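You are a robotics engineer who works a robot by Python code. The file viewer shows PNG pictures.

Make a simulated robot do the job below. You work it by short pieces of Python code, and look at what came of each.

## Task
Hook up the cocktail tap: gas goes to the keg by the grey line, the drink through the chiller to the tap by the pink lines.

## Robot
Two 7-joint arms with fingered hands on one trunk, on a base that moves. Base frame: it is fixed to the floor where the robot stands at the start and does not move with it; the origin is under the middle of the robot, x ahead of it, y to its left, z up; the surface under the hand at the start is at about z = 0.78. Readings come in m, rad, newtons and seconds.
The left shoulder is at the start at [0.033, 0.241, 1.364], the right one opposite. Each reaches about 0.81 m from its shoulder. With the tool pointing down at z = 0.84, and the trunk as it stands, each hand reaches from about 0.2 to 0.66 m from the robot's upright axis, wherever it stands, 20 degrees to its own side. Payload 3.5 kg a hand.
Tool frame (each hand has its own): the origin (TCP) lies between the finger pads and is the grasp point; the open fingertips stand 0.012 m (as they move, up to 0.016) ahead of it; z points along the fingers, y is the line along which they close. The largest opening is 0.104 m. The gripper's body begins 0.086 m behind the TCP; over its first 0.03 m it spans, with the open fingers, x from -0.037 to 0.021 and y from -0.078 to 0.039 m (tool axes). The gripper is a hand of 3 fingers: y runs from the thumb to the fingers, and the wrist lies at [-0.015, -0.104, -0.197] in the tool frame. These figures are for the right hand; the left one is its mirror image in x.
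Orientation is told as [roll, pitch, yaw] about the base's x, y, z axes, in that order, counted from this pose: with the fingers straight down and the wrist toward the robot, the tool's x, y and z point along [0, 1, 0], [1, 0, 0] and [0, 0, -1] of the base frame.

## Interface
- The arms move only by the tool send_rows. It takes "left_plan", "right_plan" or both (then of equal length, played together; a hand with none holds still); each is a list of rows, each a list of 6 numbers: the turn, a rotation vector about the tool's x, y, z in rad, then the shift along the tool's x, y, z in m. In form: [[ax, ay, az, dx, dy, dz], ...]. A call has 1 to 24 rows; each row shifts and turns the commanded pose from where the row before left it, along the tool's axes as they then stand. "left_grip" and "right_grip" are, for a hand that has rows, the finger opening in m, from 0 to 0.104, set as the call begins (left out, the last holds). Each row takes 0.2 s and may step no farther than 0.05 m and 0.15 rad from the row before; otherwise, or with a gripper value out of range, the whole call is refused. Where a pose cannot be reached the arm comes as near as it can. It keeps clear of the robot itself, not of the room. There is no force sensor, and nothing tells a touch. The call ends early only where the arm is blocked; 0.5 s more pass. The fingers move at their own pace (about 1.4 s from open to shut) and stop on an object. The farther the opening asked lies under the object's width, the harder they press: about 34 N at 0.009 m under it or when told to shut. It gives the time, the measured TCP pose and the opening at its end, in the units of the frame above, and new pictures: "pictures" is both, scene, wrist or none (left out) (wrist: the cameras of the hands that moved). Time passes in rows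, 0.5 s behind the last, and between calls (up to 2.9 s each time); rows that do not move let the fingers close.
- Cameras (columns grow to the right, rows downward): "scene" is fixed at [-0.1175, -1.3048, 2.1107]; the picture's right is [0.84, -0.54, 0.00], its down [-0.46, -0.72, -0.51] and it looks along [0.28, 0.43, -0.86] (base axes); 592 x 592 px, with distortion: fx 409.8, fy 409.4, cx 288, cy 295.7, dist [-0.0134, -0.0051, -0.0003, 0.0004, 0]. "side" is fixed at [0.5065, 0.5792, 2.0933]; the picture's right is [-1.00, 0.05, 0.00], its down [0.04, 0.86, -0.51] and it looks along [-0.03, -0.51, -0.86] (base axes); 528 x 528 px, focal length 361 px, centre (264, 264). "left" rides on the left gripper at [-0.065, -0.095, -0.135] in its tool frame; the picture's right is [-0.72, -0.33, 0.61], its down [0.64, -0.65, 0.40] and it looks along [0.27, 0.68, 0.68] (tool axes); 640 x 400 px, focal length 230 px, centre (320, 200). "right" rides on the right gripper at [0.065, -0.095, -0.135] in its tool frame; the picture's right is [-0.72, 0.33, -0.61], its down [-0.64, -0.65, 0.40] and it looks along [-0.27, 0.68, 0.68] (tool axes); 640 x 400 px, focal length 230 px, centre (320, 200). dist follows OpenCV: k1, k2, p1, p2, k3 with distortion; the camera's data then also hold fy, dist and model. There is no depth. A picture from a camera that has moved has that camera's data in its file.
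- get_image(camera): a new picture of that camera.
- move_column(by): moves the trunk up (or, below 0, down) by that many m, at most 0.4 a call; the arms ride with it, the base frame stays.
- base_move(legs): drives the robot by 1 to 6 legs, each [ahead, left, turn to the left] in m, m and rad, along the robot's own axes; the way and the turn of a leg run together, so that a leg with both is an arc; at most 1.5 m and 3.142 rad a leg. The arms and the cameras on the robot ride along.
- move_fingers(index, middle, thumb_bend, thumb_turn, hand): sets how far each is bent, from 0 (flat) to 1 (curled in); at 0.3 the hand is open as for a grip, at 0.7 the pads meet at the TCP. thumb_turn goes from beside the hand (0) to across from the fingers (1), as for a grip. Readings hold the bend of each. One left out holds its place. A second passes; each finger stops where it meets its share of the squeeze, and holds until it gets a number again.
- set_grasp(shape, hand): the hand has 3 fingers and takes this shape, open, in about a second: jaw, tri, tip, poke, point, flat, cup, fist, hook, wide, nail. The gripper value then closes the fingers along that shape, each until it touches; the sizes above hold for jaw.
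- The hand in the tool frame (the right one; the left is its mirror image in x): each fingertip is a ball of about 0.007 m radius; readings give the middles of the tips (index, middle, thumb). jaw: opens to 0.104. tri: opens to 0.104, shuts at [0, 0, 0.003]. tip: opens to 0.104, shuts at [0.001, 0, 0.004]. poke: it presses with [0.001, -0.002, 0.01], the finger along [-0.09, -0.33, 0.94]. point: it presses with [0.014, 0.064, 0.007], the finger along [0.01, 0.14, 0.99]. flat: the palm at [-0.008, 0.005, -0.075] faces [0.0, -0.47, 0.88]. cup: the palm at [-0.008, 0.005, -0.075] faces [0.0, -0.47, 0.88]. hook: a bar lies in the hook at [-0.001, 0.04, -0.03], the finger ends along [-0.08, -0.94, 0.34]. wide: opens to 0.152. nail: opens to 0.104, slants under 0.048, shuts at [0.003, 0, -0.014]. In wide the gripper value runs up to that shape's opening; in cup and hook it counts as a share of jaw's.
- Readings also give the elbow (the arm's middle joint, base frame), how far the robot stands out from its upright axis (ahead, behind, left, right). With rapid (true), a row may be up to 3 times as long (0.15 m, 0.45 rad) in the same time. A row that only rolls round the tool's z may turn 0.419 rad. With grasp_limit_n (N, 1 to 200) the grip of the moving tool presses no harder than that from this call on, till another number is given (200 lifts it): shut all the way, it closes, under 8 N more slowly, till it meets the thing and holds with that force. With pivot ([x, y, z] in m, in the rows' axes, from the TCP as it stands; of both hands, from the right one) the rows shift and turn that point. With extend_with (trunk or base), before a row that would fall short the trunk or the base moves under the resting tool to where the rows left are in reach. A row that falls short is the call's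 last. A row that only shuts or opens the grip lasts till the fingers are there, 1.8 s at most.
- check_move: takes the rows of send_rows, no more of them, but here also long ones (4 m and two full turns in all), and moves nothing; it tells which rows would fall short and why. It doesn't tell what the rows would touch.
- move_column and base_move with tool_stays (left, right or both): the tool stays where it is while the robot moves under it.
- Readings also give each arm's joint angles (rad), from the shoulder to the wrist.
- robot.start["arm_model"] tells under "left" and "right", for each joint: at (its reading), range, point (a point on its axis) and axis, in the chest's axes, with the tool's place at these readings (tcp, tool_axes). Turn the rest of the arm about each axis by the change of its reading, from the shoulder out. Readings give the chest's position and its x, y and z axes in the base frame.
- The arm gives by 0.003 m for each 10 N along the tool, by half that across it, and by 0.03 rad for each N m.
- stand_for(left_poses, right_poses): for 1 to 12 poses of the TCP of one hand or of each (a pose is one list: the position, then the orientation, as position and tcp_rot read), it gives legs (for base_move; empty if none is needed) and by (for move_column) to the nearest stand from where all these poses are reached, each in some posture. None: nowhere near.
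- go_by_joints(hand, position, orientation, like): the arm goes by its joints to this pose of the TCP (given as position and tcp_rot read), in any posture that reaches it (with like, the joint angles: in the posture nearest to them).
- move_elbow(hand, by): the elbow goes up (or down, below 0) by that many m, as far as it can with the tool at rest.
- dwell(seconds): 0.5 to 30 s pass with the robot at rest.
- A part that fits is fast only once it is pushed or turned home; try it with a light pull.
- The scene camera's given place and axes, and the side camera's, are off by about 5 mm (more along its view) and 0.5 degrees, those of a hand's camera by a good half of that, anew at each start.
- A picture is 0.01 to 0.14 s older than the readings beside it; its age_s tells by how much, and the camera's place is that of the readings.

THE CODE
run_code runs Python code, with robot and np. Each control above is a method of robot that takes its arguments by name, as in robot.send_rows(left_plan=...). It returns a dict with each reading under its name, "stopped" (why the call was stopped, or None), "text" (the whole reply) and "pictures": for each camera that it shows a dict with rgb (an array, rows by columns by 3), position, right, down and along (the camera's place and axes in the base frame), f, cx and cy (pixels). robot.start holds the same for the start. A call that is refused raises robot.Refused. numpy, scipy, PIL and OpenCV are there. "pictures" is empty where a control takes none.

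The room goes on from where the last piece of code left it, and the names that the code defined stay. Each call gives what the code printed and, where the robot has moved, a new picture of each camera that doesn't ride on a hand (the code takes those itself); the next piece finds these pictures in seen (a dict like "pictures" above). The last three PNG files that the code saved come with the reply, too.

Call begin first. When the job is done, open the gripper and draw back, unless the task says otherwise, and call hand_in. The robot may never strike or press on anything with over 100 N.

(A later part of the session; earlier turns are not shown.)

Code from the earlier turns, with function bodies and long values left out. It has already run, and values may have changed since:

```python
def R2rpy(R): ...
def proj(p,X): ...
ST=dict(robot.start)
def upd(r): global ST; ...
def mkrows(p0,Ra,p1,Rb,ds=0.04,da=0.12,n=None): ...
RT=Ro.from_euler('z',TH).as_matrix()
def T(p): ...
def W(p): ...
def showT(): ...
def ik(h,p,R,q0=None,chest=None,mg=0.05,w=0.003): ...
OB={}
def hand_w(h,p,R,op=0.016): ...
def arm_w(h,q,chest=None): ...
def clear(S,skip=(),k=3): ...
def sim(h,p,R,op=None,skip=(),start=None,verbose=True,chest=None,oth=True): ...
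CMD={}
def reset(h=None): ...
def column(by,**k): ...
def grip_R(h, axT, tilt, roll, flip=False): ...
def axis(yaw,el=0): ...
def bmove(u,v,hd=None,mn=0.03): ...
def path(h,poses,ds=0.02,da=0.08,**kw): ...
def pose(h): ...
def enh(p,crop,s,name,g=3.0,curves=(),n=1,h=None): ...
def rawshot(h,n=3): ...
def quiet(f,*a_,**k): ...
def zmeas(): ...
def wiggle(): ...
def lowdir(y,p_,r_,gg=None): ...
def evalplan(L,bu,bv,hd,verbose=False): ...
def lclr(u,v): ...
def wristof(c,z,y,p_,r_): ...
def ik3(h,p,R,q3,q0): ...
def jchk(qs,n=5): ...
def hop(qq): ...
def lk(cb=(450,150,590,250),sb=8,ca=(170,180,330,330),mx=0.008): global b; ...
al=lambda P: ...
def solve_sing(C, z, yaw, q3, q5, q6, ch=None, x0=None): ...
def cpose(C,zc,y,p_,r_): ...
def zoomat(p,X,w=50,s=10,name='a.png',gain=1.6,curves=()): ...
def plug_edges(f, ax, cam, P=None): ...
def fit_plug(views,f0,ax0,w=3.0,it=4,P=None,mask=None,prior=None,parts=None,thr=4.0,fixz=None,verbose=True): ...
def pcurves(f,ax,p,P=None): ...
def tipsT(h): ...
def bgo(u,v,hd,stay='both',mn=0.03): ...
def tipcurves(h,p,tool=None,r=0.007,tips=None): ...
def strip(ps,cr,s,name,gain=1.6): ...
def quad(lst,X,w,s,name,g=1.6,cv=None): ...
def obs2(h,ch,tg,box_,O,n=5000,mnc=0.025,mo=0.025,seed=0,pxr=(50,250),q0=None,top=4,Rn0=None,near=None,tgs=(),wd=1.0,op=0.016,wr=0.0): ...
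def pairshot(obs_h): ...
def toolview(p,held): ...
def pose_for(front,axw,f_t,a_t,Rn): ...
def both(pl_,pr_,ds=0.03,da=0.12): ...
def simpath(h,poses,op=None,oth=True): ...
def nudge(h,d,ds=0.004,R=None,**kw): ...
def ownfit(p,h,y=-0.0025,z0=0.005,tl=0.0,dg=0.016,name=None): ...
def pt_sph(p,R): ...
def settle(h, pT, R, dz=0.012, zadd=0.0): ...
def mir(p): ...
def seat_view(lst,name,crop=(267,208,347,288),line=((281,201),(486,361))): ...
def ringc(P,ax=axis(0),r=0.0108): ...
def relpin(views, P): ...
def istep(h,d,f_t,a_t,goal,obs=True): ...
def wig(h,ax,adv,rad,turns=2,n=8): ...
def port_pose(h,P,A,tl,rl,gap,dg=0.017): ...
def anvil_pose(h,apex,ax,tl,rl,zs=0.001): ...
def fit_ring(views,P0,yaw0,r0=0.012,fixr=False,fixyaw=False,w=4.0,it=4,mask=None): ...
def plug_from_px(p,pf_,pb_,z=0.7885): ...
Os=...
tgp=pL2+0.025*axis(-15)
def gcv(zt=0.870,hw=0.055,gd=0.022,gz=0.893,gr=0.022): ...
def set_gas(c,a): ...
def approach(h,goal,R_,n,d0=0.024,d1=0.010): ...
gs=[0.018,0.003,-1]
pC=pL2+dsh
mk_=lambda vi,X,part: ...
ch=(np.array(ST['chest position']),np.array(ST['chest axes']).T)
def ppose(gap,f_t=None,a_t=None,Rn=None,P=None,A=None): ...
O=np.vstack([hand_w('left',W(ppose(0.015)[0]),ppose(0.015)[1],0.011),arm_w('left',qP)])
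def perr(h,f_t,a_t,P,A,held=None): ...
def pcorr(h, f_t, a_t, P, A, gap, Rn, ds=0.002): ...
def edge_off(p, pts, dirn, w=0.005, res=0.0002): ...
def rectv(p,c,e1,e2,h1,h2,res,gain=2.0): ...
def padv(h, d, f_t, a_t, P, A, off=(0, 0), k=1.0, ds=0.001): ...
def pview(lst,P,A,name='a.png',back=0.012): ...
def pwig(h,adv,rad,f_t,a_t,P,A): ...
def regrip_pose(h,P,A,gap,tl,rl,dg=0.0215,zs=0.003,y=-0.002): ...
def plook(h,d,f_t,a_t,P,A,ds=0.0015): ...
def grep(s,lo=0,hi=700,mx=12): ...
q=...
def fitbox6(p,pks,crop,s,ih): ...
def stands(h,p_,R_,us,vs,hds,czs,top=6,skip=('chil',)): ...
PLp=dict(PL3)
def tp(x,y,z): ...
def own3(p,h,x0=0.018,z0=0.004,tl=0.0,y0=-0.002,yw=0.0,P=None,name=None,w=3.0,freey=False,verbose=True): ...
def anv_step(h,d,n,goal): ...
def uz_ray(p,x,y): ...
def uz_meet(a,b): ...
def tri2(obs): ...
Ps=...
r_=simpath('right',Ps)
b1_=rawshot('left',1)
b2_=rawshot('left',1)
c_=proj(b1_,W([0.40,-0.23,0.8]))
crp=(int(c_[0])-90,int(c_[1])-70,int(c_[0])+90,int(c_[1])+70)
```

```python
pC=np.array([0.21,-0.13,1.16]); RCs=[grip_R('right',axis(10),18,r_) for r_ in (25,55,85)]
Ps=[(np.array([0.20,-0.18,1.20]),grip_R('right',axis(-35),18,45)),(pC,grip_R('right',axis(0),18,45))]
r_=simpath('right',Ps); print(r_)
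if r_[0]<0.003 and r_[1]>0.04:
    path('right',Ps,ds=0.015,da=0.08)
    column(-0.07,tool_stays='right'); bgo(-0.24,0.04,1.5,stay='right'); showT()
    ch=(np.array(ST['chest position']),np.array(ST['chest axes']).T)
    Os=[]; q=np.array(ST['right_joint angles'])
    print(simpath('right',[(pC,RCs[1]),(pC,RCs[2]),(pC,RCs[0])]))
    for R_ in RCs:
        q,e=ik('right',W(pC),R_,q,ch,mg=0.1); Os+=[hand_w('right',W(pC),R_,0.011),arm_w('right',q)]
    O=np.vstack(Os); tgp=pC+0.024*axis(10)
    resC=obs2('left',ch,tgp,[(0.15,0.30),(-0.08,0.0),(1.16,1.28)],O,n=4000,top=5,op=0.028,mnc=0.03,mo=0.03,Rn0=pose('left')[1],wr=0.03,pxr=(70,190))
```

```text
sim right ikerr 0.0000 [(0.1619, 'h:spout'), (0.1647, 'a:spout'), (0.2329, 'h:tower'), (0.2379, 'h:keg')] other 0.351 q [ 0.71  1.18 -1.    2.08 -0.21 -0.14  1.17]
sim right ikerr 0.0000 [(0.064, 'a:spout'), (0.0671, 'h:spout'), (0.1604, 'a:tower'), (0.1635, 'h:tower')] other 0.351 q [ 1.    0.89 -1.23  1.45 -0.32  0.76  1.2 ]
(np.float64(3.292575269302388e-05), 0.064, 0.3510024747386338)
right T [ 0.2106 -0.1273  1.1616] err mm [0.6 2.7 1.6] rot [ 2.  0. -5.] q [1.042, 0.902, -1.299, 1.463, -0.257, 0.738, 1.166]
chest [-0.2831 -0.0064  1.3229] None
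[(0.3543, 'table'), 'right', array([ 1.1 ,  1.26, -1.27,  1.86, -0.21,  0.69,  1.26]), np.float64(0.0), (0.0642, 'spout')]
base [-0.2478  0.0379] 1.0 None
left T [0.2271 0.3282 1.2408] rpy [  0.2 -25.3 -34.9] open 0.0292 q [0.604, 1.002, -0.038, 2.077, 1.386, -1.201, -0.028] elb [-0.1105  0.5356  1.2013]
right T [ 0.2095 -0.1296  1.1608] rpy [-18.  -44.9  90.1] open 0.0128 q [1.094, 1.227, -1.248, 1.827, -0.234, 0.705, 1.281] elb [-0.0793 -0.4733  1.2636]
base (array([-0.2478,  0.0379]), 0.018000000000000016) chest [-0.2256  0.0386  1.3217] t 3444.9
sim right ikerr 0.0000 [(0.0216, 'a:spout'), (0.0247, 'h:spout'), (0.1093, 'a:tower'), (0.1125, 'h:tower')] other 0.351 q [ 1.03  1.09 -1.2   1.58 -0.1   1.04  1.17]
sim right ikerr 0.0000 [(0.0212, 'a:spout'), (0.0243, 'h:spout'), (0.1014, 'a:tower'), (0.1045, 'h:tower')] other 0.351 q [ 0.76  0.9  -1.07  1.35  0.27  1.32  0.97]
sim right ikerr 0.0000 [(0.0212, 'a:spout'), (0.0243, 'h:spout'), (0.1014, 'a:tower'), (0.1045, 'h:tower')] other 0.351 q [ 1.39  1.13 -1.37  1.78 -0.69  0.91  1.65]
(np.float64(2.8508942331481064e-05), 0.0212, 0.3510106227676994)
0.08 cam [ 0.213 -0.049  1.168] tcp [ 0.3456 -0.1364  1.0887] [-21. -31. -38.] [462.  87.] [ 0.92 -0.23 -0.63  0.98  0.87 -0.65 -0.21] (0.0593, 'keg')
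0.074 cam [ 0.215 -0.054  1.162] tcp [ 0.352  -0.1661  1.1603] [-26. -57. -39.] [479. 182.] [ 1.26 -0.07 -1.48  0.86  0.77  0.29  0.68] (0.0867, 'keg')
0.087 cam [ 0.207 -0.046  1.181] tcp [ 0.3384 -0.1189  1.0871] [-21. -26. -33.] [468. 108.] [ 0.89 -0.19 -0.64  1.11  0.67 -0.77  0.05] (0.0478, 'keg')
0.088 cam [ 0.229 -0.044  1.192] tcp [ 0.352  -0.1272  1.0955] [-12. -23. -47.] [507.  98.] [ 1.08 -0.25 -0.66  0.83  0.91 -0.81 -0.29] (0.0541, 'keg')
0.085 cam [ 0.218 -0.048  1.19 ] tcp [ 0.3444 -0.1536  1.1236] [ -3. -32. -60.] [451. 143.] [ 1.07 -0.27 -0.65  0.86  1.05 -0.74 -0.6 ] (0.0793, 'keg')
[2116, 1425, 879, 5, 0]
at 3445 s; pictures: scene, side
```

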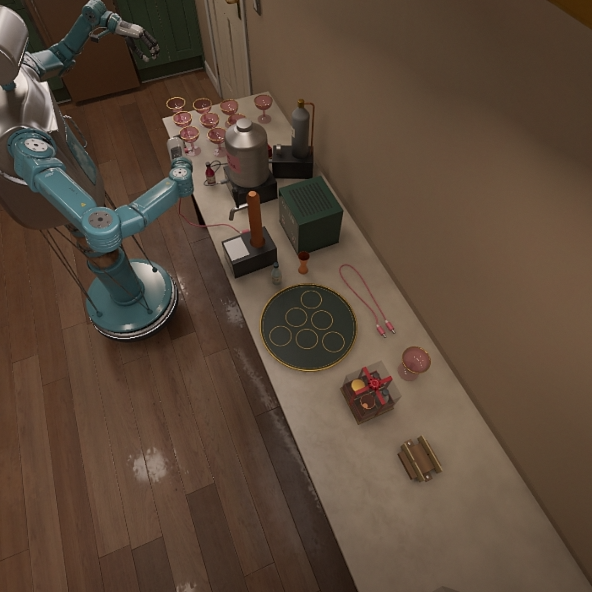

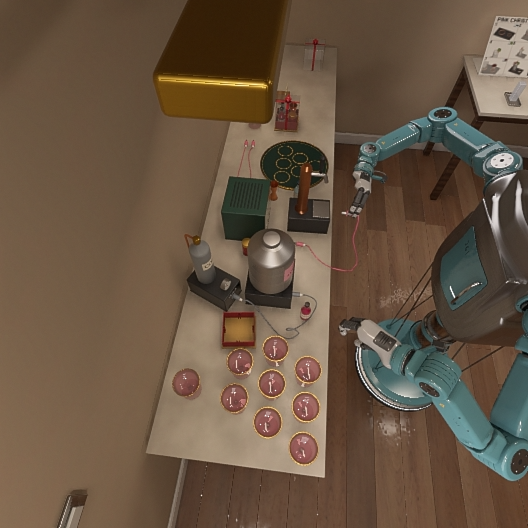

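```python
dsh=np.array([-0.025,0.10,0.0]); pC=pC+dsh
r_=simpath('right',[(pC,RCs[1]),(pC,RCs[2]),(pC,RCs[0])]); print(r_)
path('right',[(pC,RCs[1])],ds=0.015)
pO,RO,_=resC[2]; pO=pO+dsh+[0,0.005,0.008]
Pl=[(pO+[0,0.12,0.03],RO),(pO,RO)]; r2=simpath('left',Pl); print(r2)
if r_[1]>0.04 and r2[0]<0.003 and r2[1]>0.025 and r2[2]>0.025:
    path('left',Pl,ds=0.025); CS=[pairshot('left')]
    for R_,dp in ((RCs[2],[0,0,0]),(RCs[0],[0,-0.005,-0.015])):
        r_=simpath('right',[(pC+dp,R_)])
        if r_[0]<0.003 and r_[1]>0.04 and r_[2]>0.02: path('right',[(pC+dp,R_)],ds=0.01,da=0.1); CS.append(pairshot('left'))
    for c in CS: fP,aP=own3(c['own'],'right',*gs)
    TV=[toolview(c,c['held']) for c in CS]
    quad(TV,fP,70,4,'a.png',cv=lambda p:pcurves(fP,aP,p,PLp))
```

```text
sim right ikerr 0.0000 [(0.0684, 'a:spout'), (0.0717, 'h:spout'), (0.1587, 'a:tower'), (0.1619, 'h:tower')] other 0.325 q [ 1.01  0.98 -1.22  1.81 -0.16  0.7   1.18]
sim right ikerr 0.0000 [(0.0982, 'a:spout'), (0.1016, 'h:spout'), (0.1614, 'a:tower'), (0.1647, 'h:tower')] other 0.329 q [ 0.66  0.77 -1.    1.58  0.18  1.03  0.88]
sim right ikerr 0.0001 [(0.0982, 'a:spout'), (0.1016, 'h:spout'), (0.1614, 'a:tower'), (0.1647, 'h:tower')] other 0.309 q [ 1.63  0.98 -1.68  1.96 -0.76  0.56  1.85]
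(np.float64(5.188635187670272e-05), 0.0684, 0.3090633964027368)
right T [ 0.1844 -0.0309  1.1596] err mm [-0.6 -0.9 -0.4] rot [ 0. -2.  2.] q [1.004, 0.986, -1.216, 1.817, -0.164, 0.702, 1.182]
sim left ikerr 0.0000 [(0.0994, 'h:keg'), (0.1177, 'h:kegn'), (0.2099, 'h:bottle'), (0.2432, 'a:keg')] other 0.161 q [ 0.77  0.39 -0.5   1.65  1.1  -1.   -0.01]
sim left ikerr 0.0000 [(0.0386, 'h:keg'), (0.0563, 'h:kegn'), (0.1585, 'a:keg'), (0.1699, 'a:kegn')] other 0.051 q [ 0.78  0.13 -0.64  1.52  0.81 -0.9   0.12]
(np.float64(1.0860555534513105e-05), 0.0386, 0.05087795535027359)
left T [ 0.312  -0.0154  1.0949] err mm [-1.5 -1.5 -0.2] rot [ 3.  2. -1.] q [0.831, 0.185, -0.738, 1.515, 0.848, -0.84, 0.185]
181 left [0.1827 0.0608 1.1893]
sim right ikerr 0.0000 [(0.0977, 'a:spout'), (0.101, 'h:spout'), (0.161, 'a:tower'), (0.1643, 'h:tower')] other 0.053 q [ 0.65  0.77 -0.99  1.58  0.17  1.03  0.88]
right T [ 0.1849 -0.0298  1.1605] err mm [-0.1  0.2  0.5] rot [6. 2. 4.] q [0.649, 0.764, -0.99, 1.574, 0.176, 1.037, 0.887]
182 left [0.1828 0.0609 1.1893]
sim right ikerr 0.0000 [(0.0963, 'a:spout'), (0.0997, 'h:spout'), (0.1609, 'a:tower'), (0.1642, 'h:tower')] other 0.043 q [ 1.57  0.99 -1.66  1.95 -0.77  0.56  1.82]
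right T [ 0.185  -0.0337  1.1445] err mm [ 0.   1.3 -0.5] rot [ 0.  3. -6.] q [1.583, 0.984, -1.67, 1.953, -0.764, 0.557, 1.817]
183 left [0.1828 0.0608 1.1893]
right dg 0.0170 z -0.0002 tilt 23.8 y -0.0020 n 25 mad 0.18
right dg 0.0160 z 0.0005 tilt 27.4 y -0.0020 n 28 mad 0.28
right dg 0.0166 z 0.0003 tilt 26.0 y -0.0020 n 28 mad 0.13
tmp.png (446, 56, 586, 196) 4
tmp.png (442, 57, 582, 197) 4
tmp.png (445, 92, 585, 232) 4
at 3457 s; pictures: scene, side, a.png
```

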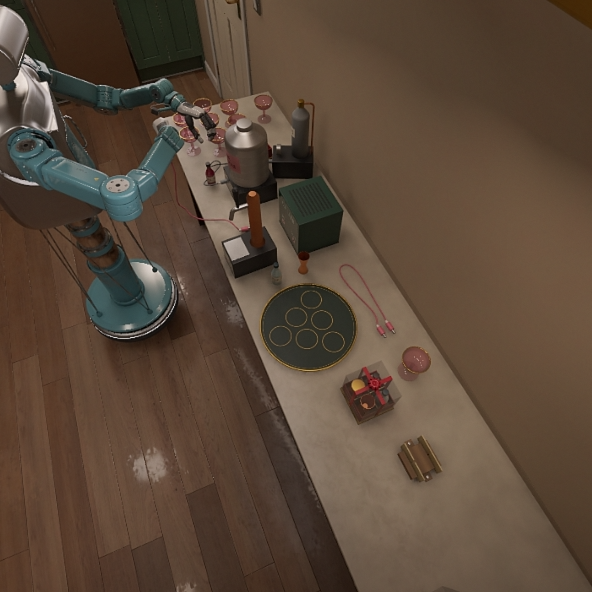

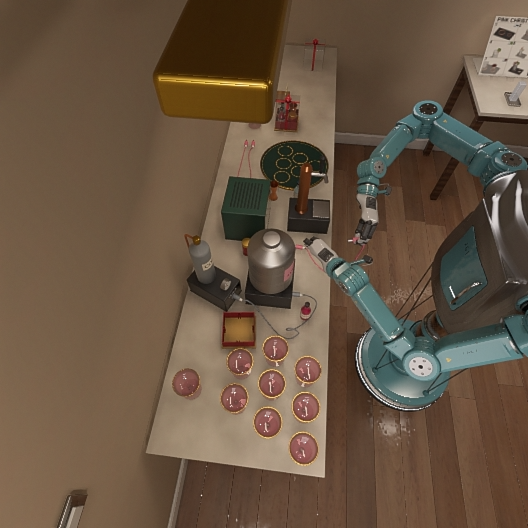

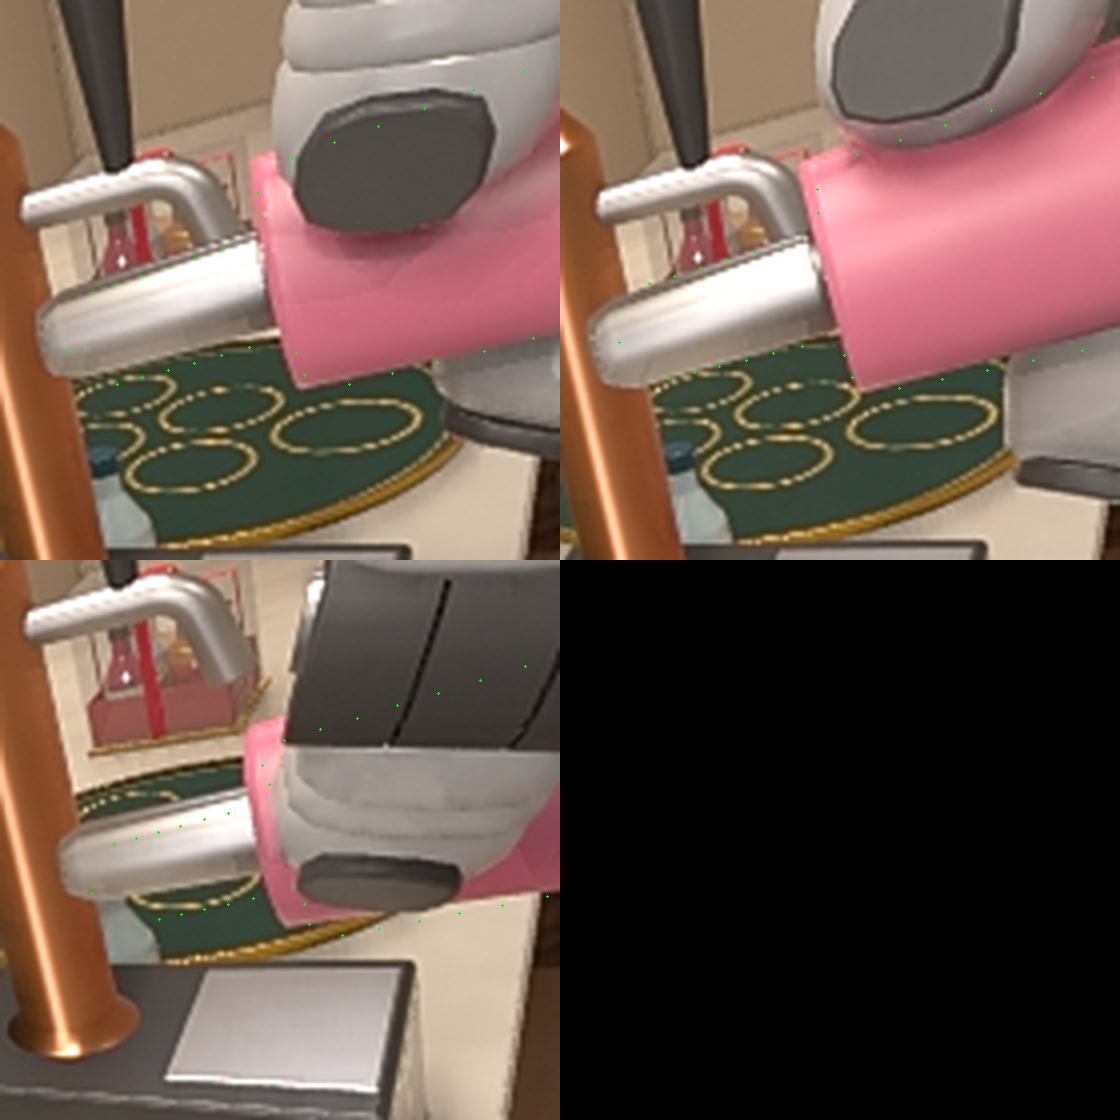

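```python
import inspect
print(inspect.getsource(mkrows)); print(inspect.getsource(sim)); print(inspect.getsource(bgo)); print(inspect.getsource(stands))
print(ST['left_joint angles'],ST['right_joint angles'])
for k in OB: 
    if 'keg' in k.lower(): print(k,OB[k])
for rl in (35,45):
  for u in (0.392,0.40):
    pAn,RAn,nA=anvil_pose('right',(u,-0.114,0.875),axis(0),9,rl,zs=0.001)
    print(rl,u,pAn,nA,clear(hand_w('right',W(pAn),RAn,0.016))[:3])
    print(simpath('right',[((0.28,-0.13,1.0),RAn),(pAn+0.03*nA,RAn),(pAn,RAn)],op=0.016,oth=False))
```

```text
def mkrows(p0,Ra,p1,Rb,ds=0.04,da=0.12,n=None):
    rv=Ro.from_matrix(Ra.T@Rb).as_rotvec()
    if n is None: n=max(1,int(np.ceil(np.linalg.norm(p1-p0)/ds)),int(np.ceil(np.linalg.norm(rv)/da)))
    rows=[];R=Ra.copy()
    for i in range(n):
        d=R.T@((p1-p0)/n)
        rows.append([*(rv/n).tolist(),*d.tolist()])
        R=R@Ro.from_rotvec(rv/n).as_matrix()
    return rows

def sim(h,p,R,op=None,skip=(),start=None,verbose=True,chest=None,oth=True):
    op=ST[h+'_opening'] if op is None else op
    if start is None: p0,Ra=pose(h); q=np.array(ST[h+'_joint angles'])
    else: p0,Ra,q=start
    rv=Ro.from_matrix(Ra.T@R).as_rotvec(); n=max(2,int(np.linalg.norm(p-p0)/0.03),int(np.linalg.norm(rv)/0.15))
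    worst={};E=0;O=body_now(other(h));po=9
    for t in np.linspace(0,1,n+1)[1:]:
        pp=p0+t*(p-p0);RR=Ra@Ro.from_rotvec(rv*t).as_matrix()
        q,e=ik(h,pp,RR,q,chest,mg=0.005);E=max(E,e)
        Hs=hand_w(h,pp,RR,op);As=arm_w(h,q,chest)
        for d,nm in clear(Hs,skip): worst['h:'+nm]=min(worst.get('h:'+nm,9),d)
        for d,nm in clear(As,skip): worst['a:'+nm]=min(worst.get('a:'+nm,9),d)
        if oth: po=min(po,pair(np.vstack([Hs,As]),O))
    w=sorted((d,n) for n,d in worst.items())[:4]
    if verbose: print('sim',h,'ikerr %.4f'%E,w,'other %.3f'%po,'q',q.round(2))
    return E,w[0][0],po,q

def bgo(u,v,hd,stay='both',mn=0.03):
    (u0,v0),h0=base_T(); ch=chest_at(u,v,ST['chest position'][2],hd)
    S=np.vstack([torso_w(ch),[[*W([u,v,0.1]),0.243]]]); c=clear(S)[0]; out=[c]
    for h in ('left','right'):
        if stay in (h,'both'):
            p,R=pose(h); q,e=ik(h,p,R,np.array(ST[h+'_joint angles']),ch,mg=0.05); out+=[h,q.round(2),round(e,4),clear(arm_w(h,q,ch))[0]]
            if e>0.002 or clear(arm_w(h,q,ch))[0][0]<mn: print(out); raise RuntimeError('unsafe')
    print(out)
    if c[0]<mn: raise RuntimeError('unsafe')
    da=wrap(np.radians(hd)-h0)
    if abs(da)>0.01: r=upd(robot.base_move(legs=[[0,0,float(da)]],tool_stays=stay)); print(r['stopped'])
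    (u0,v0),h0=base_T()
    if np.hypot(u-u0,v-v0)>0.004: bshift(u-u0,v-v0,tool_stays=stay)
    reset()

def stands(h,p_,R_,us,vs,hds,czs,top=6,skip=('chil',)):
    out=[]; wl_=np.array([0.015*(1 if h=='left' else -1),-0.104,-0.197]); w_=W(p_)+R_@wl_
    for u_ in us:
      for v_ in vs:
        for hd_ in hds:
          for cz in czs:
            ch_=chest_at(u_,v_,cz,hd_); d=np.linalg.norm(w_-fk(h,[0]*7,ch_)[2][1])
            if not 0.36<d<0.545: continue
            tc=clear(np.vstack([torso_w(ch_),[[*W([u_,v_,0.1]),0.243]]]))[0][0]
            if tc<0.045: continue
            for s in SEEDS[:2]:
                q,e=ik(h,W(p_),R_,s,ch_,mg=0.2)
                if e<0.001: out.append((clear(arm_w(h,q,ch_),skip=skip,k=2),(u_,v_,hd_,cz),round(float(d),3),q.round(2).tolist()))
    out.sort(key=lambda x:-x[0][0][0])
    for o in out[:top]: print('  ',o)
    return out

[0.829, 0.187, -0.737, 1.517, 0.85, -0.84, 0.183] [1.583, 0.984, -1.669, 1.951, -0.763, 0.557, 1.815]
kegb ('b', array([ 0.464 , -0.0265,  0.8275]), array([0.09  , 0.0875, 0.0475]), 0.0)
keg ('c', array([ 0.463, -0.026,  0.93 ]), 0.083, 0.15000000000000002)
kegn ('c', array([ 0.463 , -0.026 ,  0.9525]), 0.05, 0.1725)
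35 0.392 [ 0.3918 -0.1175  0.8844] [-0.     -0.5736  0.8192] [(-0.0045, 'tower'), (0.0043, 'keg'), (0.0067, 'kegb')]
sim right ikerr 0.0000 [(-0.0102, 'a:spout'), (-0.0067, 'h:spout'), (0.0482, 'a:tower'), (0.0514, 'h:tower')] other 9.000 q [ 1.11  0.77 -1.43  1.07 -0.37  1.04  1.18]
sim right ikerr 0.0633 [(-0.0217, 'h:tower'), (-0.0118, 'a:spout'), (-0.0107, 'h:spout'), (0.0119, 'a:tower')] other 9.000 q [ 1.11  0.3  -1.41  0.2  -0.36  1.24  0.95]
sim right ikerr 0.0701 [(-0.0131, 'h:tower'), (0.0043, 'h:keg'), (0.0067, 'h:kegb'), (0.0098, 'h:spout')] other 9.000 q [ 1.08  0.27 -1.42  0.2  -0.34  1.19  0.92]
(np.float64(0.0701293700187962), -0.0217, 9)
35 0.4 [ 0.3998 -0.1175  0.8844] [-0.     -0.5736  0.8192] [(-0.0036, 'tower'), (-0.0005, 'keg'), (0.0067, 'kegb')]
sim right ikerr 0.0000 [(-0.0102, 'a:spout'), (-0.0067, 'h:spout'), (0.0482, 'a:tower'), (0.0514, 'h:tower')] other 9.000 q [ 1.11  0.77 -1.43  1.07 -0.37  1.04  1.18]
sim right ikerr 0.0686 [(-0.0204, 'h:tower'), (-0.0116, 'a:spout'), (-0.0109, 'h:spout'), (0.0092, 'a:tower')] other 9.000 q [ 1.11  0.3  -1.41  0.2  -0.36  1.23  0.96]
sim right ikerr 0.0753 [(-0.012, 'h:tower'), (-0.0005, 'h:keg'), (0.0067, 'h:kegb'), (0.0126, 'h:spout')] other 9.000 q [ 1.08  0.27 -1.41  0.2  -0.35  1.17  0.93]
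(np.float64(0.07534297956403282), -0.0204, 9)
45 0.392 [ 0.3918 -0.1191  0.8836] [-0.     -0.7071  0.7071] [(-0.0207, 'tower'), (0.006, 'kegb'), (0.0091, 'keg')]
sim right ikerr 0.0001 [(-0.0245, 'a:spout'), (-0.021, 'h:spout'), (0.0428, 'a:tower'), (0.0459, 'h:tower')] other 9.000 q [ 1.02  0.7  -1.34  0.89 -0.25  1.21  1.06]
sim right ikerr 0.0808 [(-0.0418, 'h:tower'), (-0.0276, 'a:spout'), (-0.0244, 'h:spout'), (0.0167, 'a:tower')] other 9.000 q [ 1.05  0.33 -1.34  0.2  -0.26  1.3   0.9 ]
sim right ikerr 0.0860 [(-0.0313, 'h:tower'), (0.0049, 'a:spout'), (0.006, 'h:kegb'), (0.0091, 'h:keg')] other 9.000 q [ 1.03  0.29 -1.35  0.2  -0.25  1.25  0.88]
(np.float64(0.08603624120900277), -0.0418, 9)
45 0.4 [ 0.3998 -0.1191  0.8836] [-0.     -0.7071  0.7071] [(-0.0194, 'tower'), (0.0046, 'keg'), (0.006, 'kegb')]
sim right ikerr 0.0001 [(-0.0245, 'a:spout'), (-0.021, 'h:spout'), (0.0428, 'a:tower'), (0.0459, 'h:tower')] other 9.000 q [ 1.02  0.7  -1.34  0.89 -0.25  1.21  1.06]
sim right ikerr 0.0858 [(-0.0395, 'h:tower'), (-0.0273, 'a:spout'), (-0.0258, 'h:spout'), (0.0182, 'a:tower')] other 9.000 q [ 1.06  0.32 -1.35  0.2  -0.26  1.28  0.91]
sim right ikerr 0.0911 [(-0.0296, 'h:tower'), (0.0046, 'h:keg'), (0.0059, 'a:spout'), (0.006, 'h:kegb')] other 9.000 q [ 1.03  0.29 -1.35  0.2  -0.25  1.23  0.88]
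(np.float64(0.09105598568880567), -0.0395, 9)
at 3457 s; pictures: none, as the robot has not moved
```

```python
grep('0.374,-0.093')
pAn,RAn,nA=anvil_pose('right',(0.374,-0.093,0.875),axis(-90),9,45,zs=0.001)
print(pAn,nA,np.degrees(R2rpy(RT.T@RAn)),clear(hand_w('right',W(pAn),RAn,0.016))[:3])
print(simpath('right',[((0.27,-0.08,1.0),RAn),(pAn+0.03*nA,RAn),(pAn,RAn)],op=0.016,oth=False))
_=stands('right',pAn,RAn,[-0.25,-0.2,-0.15,-0.1],[0.0,0.04,0.09],[0],[1.26,1.32],top=10,skip=())
```

```text
563 562 
[ 0.3689 -0.0928  0.8836] [-0.7071 -0.      0.7071] [ -9. -45.   0.] [(0.006, 'kegb'), (0.0066, 'keg'), (0.0396, 'kegn')]
sim right ikerr 0.0001 [(0.0923, 'h:keg'), (0.1253, 'h:kegn'), (0.1482, 'a:spout'), (0.1506, 'h:kegb')] other 9.000 q [ 1.2   0.48 -2.    1.89 -0.4  -1.7   1.91]
sim right ikerr 0.0000 [(0.0245, 'h:keg'), (0.0308, 'h:kegb'), (0.0575, 'h:kegn'), (0.1404, 'a:table')] other 9.000 q [ 1.08  0.32 -2.02  1.28 -0.44 -1.35  2.14]
sim right ikerr 0.0000 [(0.006, 'h:kegb'), (0.0066, 'h:keg'), (0.0396, 'h:kegn'), (0.1171, 'a:table')] other 9.000 q [ 1.04  0.24 -2.02  1.07 -0.46 -1.24  2.21]
(np.float64(9.530400745302921e-05), 0.006, 9)
   ([(0.1175, 'table'), (0.1318, 'keg')], (-0.25, 0.04, 0, 1.26), 0.483, [0.48, 0.23, -0.81, 1.39, -1.0, -0.84, 1.41])
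   ([(0.1174, 'table'), (0.1318, 'keg')], (-0.25, 0.0, 0, 1.26), 0.495, [0.58, 0.18, -0.97, 1.32, -0.97, -0.96, 1.48])
   ([(0.1174, 'table'), (0.1318, 'keg')], (-0.2, 0.0, 0, 1.26), 0.461, [0.44, 0.23, -0.96, 1.52, -1.01, -1.03, 1.41])
   ([(0.1174, 'table'), (0.1317, 'keg')], (-0.2, 0.04, 0, 1.26), 0.448, [0.34, 0.27, -0.79, 1.59, -1.03, -0.9, 1.35])
   ([(0.1174, 'table'), (0.1317, 'keg')], (-0.15, 0.0, 0, 1.26), 0.43, [0.34, 0.29, -1.0, 1.68, -1.06, -1.12, 1.39])
   ([(0.1174, 'table'), (0.1317, 'keg')], (-0.15, 0.04, 0, 1.26), 0.416, [0.23, 0.34, -0.84, 1.75, -1.07, -0.99, 1.35])
   ([(0.1174, 'table'), (0.1317, 'keg')], (-0.1, 0.04, 0, 1.26), 0.388, [0.16, 0.42, -0.94, 1.88, -1.12, -1.11, 1.38])
   ([(0.1173, 'table'), (0.1317, 'keg')], (-0.1, 0.0, 0, 1.26), 0.403, [0.26, 0.35, -1.08, 1.82, -1.11, -1.22, 1.39])
   ([(0.1172, 'table'), (0.1318, 'keg')], (-0.25, 0.0, 0, 1.32), 0.543, [0.79, 0.15, -1.47, 0.95, -0.83, -1.06, 1.94])
   ([(0.1172, 'table'), (0.1318, 'keg')], (-0.25, 0.04, 0, 1.32), 0.532, [0.77, 0.26, -1.45, 1.04, -0.84, -1.04, 1.94])
at 3457 s; pictures: none, as the robot has not moved
```

```python
def path2(pl,pr,ds=0.03,da=0.12,**kw):
    # equal number of way points for both hands
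    L=[];Rr=[]; (a0,Ra,_),(b0,Rb,_)=CMD['left'],CMD['right']
    for (pa,Ra1),(pb,Rb1) in zip(pl,pr):
        n=max(len(mkrows(a0,Ra,W(np.array(pa)),Ra1,ds,da)),len(mkrows(b0,Rb,W(np.array(pb)),Rb1,ds,da)))
        L+=mkrows(a0,Ra,W(np.array(pa)),Ra1,n=n); Rr+=mkrows(b0,Rb,W(np.array(pb)),Rb1,n=n); a0,Ra,b0,Rb=W(np.array(pa)),Ra1,W(np.array(pb)),Rb1
    for i in range(0,len(L),24):
        r=upd(robot.send_rows(left_plan=L[i:i+24],right_plan=Rr[i:i+24],**kw))
        if r['stopped'] or 'short' in r['text']: print('STOPPED',r['stopped'],r['text'][:400]); reset(); return r
    CMD['left'][0]=a0.copy();CMD['left'][1]=Ra.copy();CMD['right'][0]=b0.copy();CMD['right'][1]=Rb.copy()
    for h in ('left','right'):
        p2,R2=pose(h); print(h,T(p2),'err',(T(p2-CMD[h][0])*1000).round(1),ST[h+'_joint angles'])
    return r
RL_=pose('left')[1]; Rnow=pose('right')[1]
print(simpath('left',[((0.27,0.08,1.14),RL_),((0.22,0.22,1.17),RL_)],op=0.028))
print(np.degrees(R2rpy(RT.T@Rnow)))
print(simpath('right',[((0.24,-0.08,1.08),Rnow),((0.29,-0.09,0.97),RAn),(pAn+0.03*nA,RAn),(pAn,RAn)],op=0.016,oth=False))
```

```text
sim left ikerr 0.0000 [(0.0627, 'h:keg'), (0.0796, 'h:kegn'), (0.1909, 'a:keg'), (0.1999, 'h:bottle')] other 0.075 q [ 0.76  0.46 -0.6   1.86  1.01 -0.98  0.24]
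sim left ikerr 0.0000 [(0.1466, 'h:keg'), (0.162, 'h:kegn'), (0.2369, 'h:bottle'), (0.2644, 'h:g2')] other 0.117 q [ 0.56  0.85 -0.28  2.04  1.44 -1.    0.05]
(np.float64(1.322528158462329e-05), 0.0627, 0.07527729925941744)
[-17.819  -25.1528  99.6374]
sim right ikerr 0.0000 [(0.0663, 'a:spout'), (0.07, 'h:spout'), (0.127, 'h:keg'), (0.1339, 'a:tower')] other 9.000 q [ 1.36  0.93 -1.57  1.62 -0.62  0.74  1.47]
sim right ikerr 0.0000 [(0.076, 'h:keg'), (0.0769, 'a:spout'), (0.0804, 'h:spout'), (0.109, 'h:kegn')] other 9.000 q [ 0.75  0.53 -1.47  1.75 -0.7  -1.39  1.65]
sim right ikerr 0.0000 [(0.0245, 'h:keg'), (0.0308, 'h:kegb'), (0.0575, 'h:kegn'), (0.1404, 'a:table')] other 9.000 q [ 0.77  0.38 -1.49  1.28 -0.77 -1.17  1.87]
sim right ikerr 0.0000 [(0.006, 'h:kegb'), (0.0066, 'h:keg'), (0.0396, 'h:kegn'), (0.1171, 'a:table')] other 9.000 q [ 0.79  0.29 -1.5   1.07 -0.8  -1.08  1.97]
(np.float64(2.705200930757956e-05), 0.006, 9)
at 3457 s; pictures: none, as the robot has not moved
```

```python
path2([((0.27,0.08,1.14),RL_),((0.22,0.22,1.17),RL_)],[((0.235,-0.07,1.08),Rnow),((0.30,-0.09,0.96),RAn)],ds=0.03,da=0.14)
k=rawshot('right',3); own3(k,'right',*gs,P=PLp,name='a.png'); print(ST['right_opening'],ST['right_fingertips'])
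```

```text
left [0.2172 0.2184 1.1693] err [-2.8 -1.6 -0.7] [0.553, 0.873, -0.297, 2.047, 1.443, -0.981, 0.058]
right [ 0.299  -0.0895  0.9586] err [-1.   0.5 -1.4] [0.74, 0.506, -1.456, 1.677, -0.719, -1.351, 1.663]
right dg 0.0163 z 0.0003 tilt 24.3 y -0.0020 n 27 mad 0.20
0.012 [[0.0076, 0.0118, 0.0036], [-0.0077, 0.0118, 0.0037], [-0.0001, -0.0153, 0.0024]]
at 3461 s; pictures: scene, side, a.png
```

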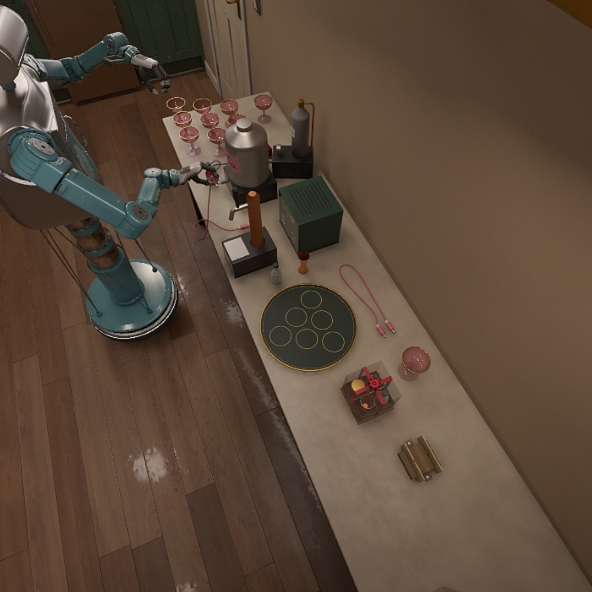

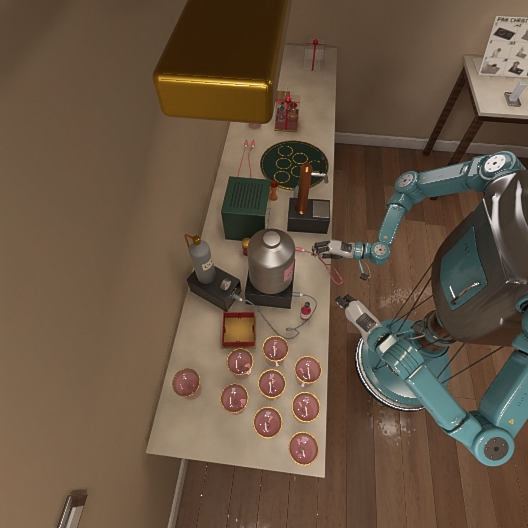

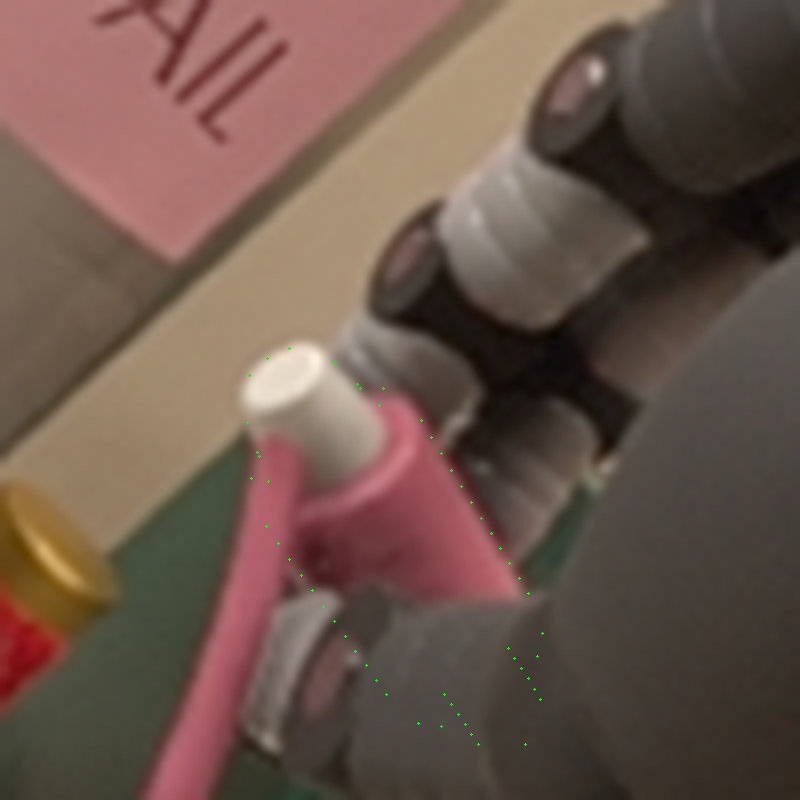

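```python
pAn,RAn,nA=anvil_pose('right',(0.374,-0.093,0.875),axis(-90),8,45,zs=0.0005)
approach('right',pAn,RAn,nA,d0=0.03,d1=0.010)
KS=[]
for d in (0.004,0.002,0.002): anv_step('right',d,nA,pAn)
k=KS[-1]; own3(k,'right',*gs,P=PLp,name='a.png')
```

```text
right T [ 0.359  -0.0915  0.8941] err mm [-0.3  1.5  0.9] rot [ 3. -2.  1.] q [0.77, 0.335, -1.478, 1.18, -0.799, -1.107, 1.922]
right T [ 0.3633 -0.0948  0.8895] err mm [ 0.5 -0.4  0.5] rot [ 4. -5. -1.] q [0.771, 0.321, -1.478, 1.136, -0.81, -1.084, 1.946]
 off mm [-6.  -0.9  5.9] along n 8.4
right T [ 0.365  -0.0942  0.8875] err mm [-0.6  0.1  1.3] rot [ 4. -5. -1.] q [0.771, 0.316, -1.478, 1.115, -0.817, -1.075, 1.958]
right dg 0.0160 z 0.0004 tilt 24.5 y -0.0020 n 27 mad 0.15
  along n 4.6 side [ 0.2 -1.3  0.2] lag -0.1 0.012 [[0.0076, 0.0118, 0.0036], [-0.0077, 0.0118, 0.0037], [-0.0001, -0.0153, 0.0024]]
right T [ 0.3665 -0.0926  0.8859] err mm [-0.5  1.7  1.1] rot [ 2. -5. -3.] q [0.771, 0.302, -1.478, 1.091, -0.822, -1.068, 1.967]
right dg 0.0162 z 0.0003 tilt 17.7 y -0.0020 n 28 mad 0.20
  along n 3.0 side [-0.1  1.3 -0.1] lag 0.3 0.0122 [[0.0076, 0.0118, 0.0036], [-0.0077, 0.0118, 0.0037], [-0.0001, -0.0153, 0.0024]]
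right T [ 0.3682 -0.0933  0.8837] err mm [-0.2  1.   0.4] rot [ 2. -5. -3.] q [0.771, 0.298, -1.478, 1.08, -0.824, -1.063, 1.972]
right dg 0.0161 z -0.0001 tilt 15.0 y -0.0020 n 27 mad 0.17
  along n 1.2 side [-1.2 -0.4 -1.2] lag 0.6 0.0123 [[0.0076, 0.0118, 0.0036], [-0.0077, 0.0118, 0.0037], [-0.0001, -0.0153, 0.0024]]
right dg 0.0161 z -0.0001 tilt 15.0 y -0.0020 n 27 mad 0.17
at 3466 s; pictures: scene, side, a.png
```

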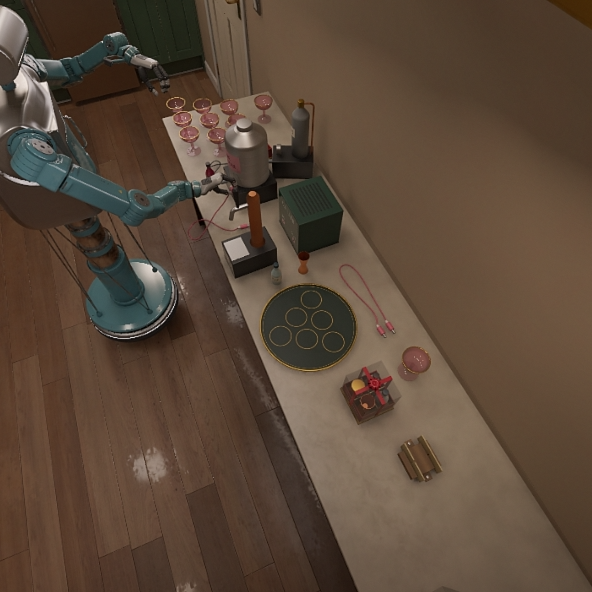

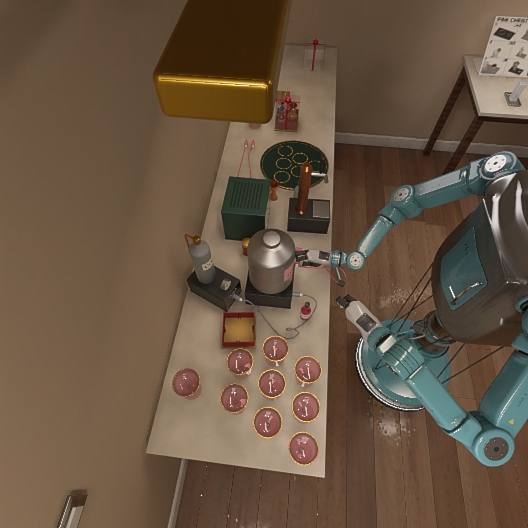

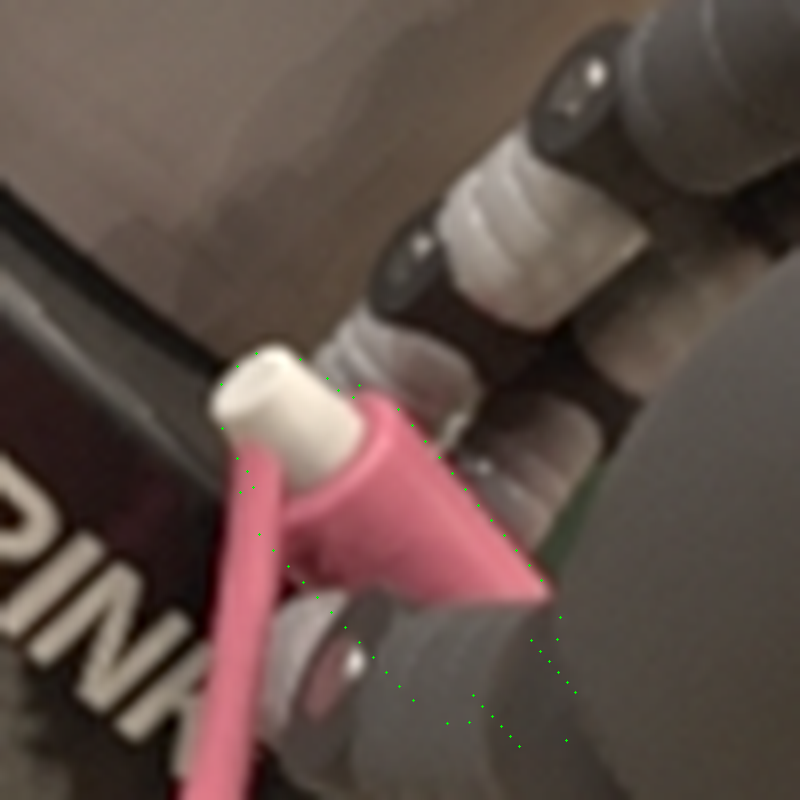

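```python
anv_step('right',0.0015,nA,pAn)
if gs[2]>10.5: anv_step('right',0.001,nA,pAn)
k=KS[-1]; own3(k,'right',*gs,P=PLp,name='a.png')
```

```text
right T [ 0.3687 -0.0937  0.8825] err mm [-0.8  0.7  0.2] rot [ 3. -6. -2.] q [0.771, 0.295, -1.478, 1.07, -0.826, -1.058, 1.979]
right dg 0.0160 z -0.0008 tilt 11.6 y -0.0020 n 27 mad 0.20
  along n -0.5 side [-0.4 -0.4 -0.4] lag 0.3 0.0123 [[0.0076, 0.0118, 0.0036], [-0.0077, 0.0118, 0.0037], [-0.0001, -0.0153, 0.0024]]
right T [ 0.3689 -0.0937  0.8824] err mm [-1.3  0.6  0.8] rot [ 3. -6. -2.] q [0.771, 0.295, -1.478, 1.068, -0.827, -1.058, 1.981]
right dg 0.0160 z -0.0008 tilt 11.6 y -0.0020 n 27 mad 0.19
  along n -0.7 side [-0.4 -0.5 -0.4] lag 1.2 0.0122 [[0.0076, 0.0118, 0.0036], [-0.0081, 0.0118, 0.0043], [-0.0001, -0.0153, 0.0024]]
right dg 0.0160 z -0.0008 tilt 11.6 y -0.0020 n 27 mad 0.19
at 3467 s; pictures: scene, side, a.png
```

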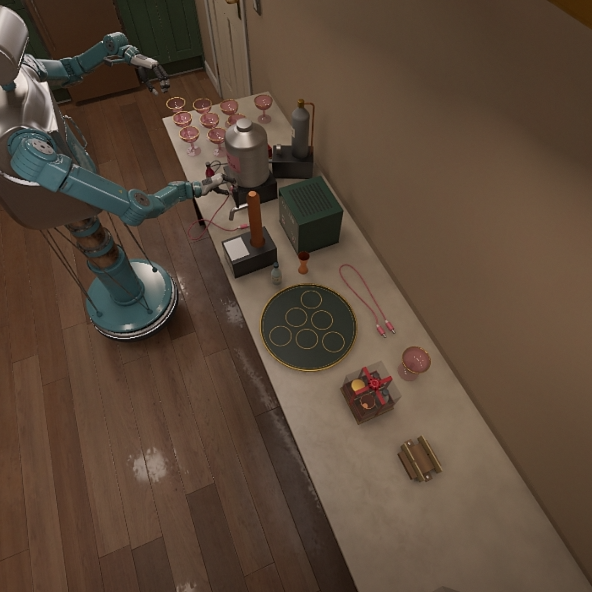

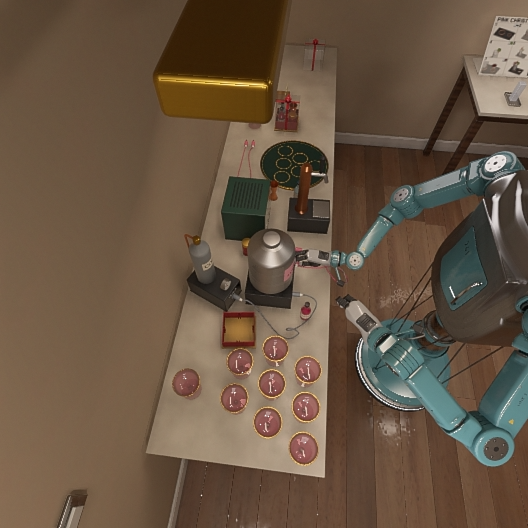

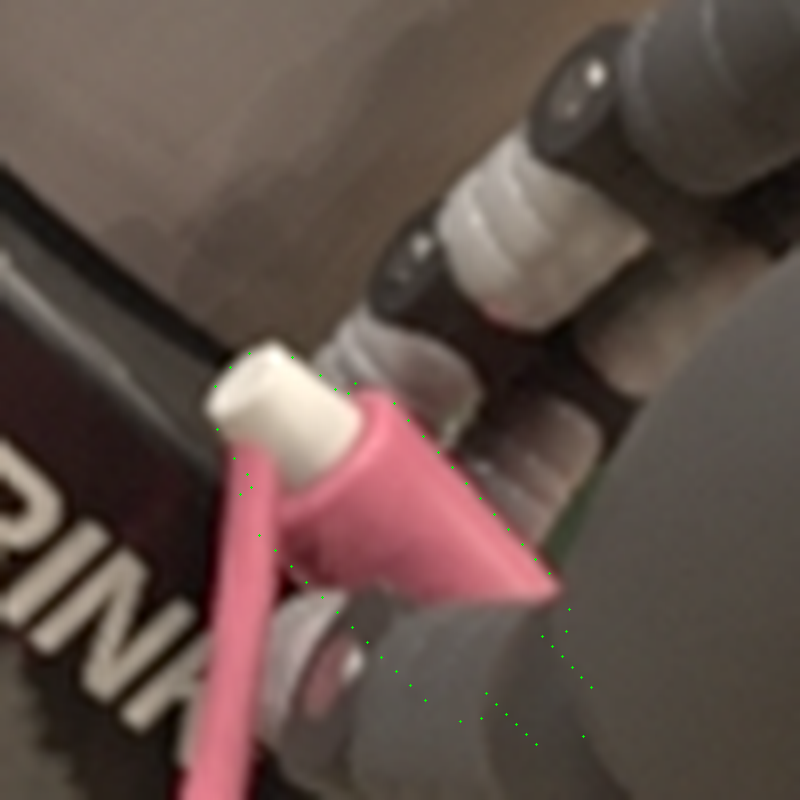

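```python
anv_step('right',0.0012,nA,pAn)
k=KS[-1]; own3(k,'right',*gs,P=PLp,name='a.png')
Pk=np.array([0.3736,-0.0736,0.830]); Ak=axis(0)
for tl in (8,10):
  for rl in (0,10,20):
    for gap in (0.032,0.006):
        Rn=grip_R('right',Ak,tl,rl); a_=np.array([-np.cos(np.radians(tl)),0,np.sin(np.radians(tl))]); f_=np.array([0,-0.002,-0.001])+0.016*a_
        p_,R_=pose_for(Pk-gap*Ak,Ak,f_,a_,Rn); print(tl,rl,gap,p_,clear(hand_w('right',W(p_),R_,0.014),k=3))
```

```text
right T [ 0.371  -0.0949  0.8799] err mm [-0.1 -0.6 -0.8] rot [ 3. -6. -2.] q [0.771, 0.29, -1.478, 1.051, -0.833, -1.051, 1.99]
right dg 0.0161 z -0.0037 tilt 10.9 y -0.0020 n 25 mad 0.26
  along n -3.8 side [-1.5 -2.6 -1.5] lag -0.8 0.012 [[0.008, 0.0107, 0.0043], [-0.0081, 0.0118, 0.0043], [0.0003, -0.0149, 0.0023]]
right dg 0.0160 z -0.0037 tilt 11.0 y -0.0020 n 25 mad 0.27
8 0 0.032 [ 0.3257 -0.0716  0.829 ] [(0.0286, 'kegb'), (0.0338, 'keg'), (0.0372, 'table')]
8 0 0.006 [ 0.3517 -0.0716  0.829 ] [(0.0026, 'kegb'), (0.0085, 'keg'), (0.0372, 'table')]
8 10 0.032 [ 0.3257 -0.0715  0.8294] [(0.0286, 'kegb'), (0.0355, 'table'), (0.0361, 'keg')]
8 10 0.006 [ 0.3517 -0.0715  0.8294] [(0.0026, 'kegb'), (0.0103, 'keg'), (0.0355, 'table')]
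8 20 0.032 [ 0.3257 -0.0714  0.8298] [(0.0286, 'kegb'), (0.0335, 'table'), (0.0367, 'keg')]
8 20 0.006 [ 0.3517 -0.0714  0.8298] [(0.0026, 'kegb'), (0.0113, 'keg'), (0.0335, 'table')]
10 0 0.032 [ 0.3258 -0.0716  0.829 ] [(0.0289, 'kegb'), (0.0363, 'keg'), (0.037, 'table')]
10 0 0.006 [ 0.3518 -0.0716  0.829 ] [(0.0029, 'kegb'), (0.0105, 'keg'), (0.037, 'table')]
10 10 0.032 [ 0.3258 -0.0715  0.8294] [(0.0289, 'kegb'), (0.0355, 'table'), (0.0366, 'keg')]
10 10 0.006 [ 0.3518 -0.0715  0.8294] [(0.0029, 'kegb'), (0.011, 'keg'), (0.0355, 'table')]
10 20 0.032 [ 0.3258 -0.0714  0.8298] [(0.0289, 'kegb'), (0.0335, 'table'), (0.0371, 'keg')]
10 20 0.006 [ 0.3518 -0.0714  0.8298] [(0.0029, 'kegb'), (0.0116, 'keg'), (0.0335, 'table')]
at 3467 s; pictures: scene, side, a.png
```

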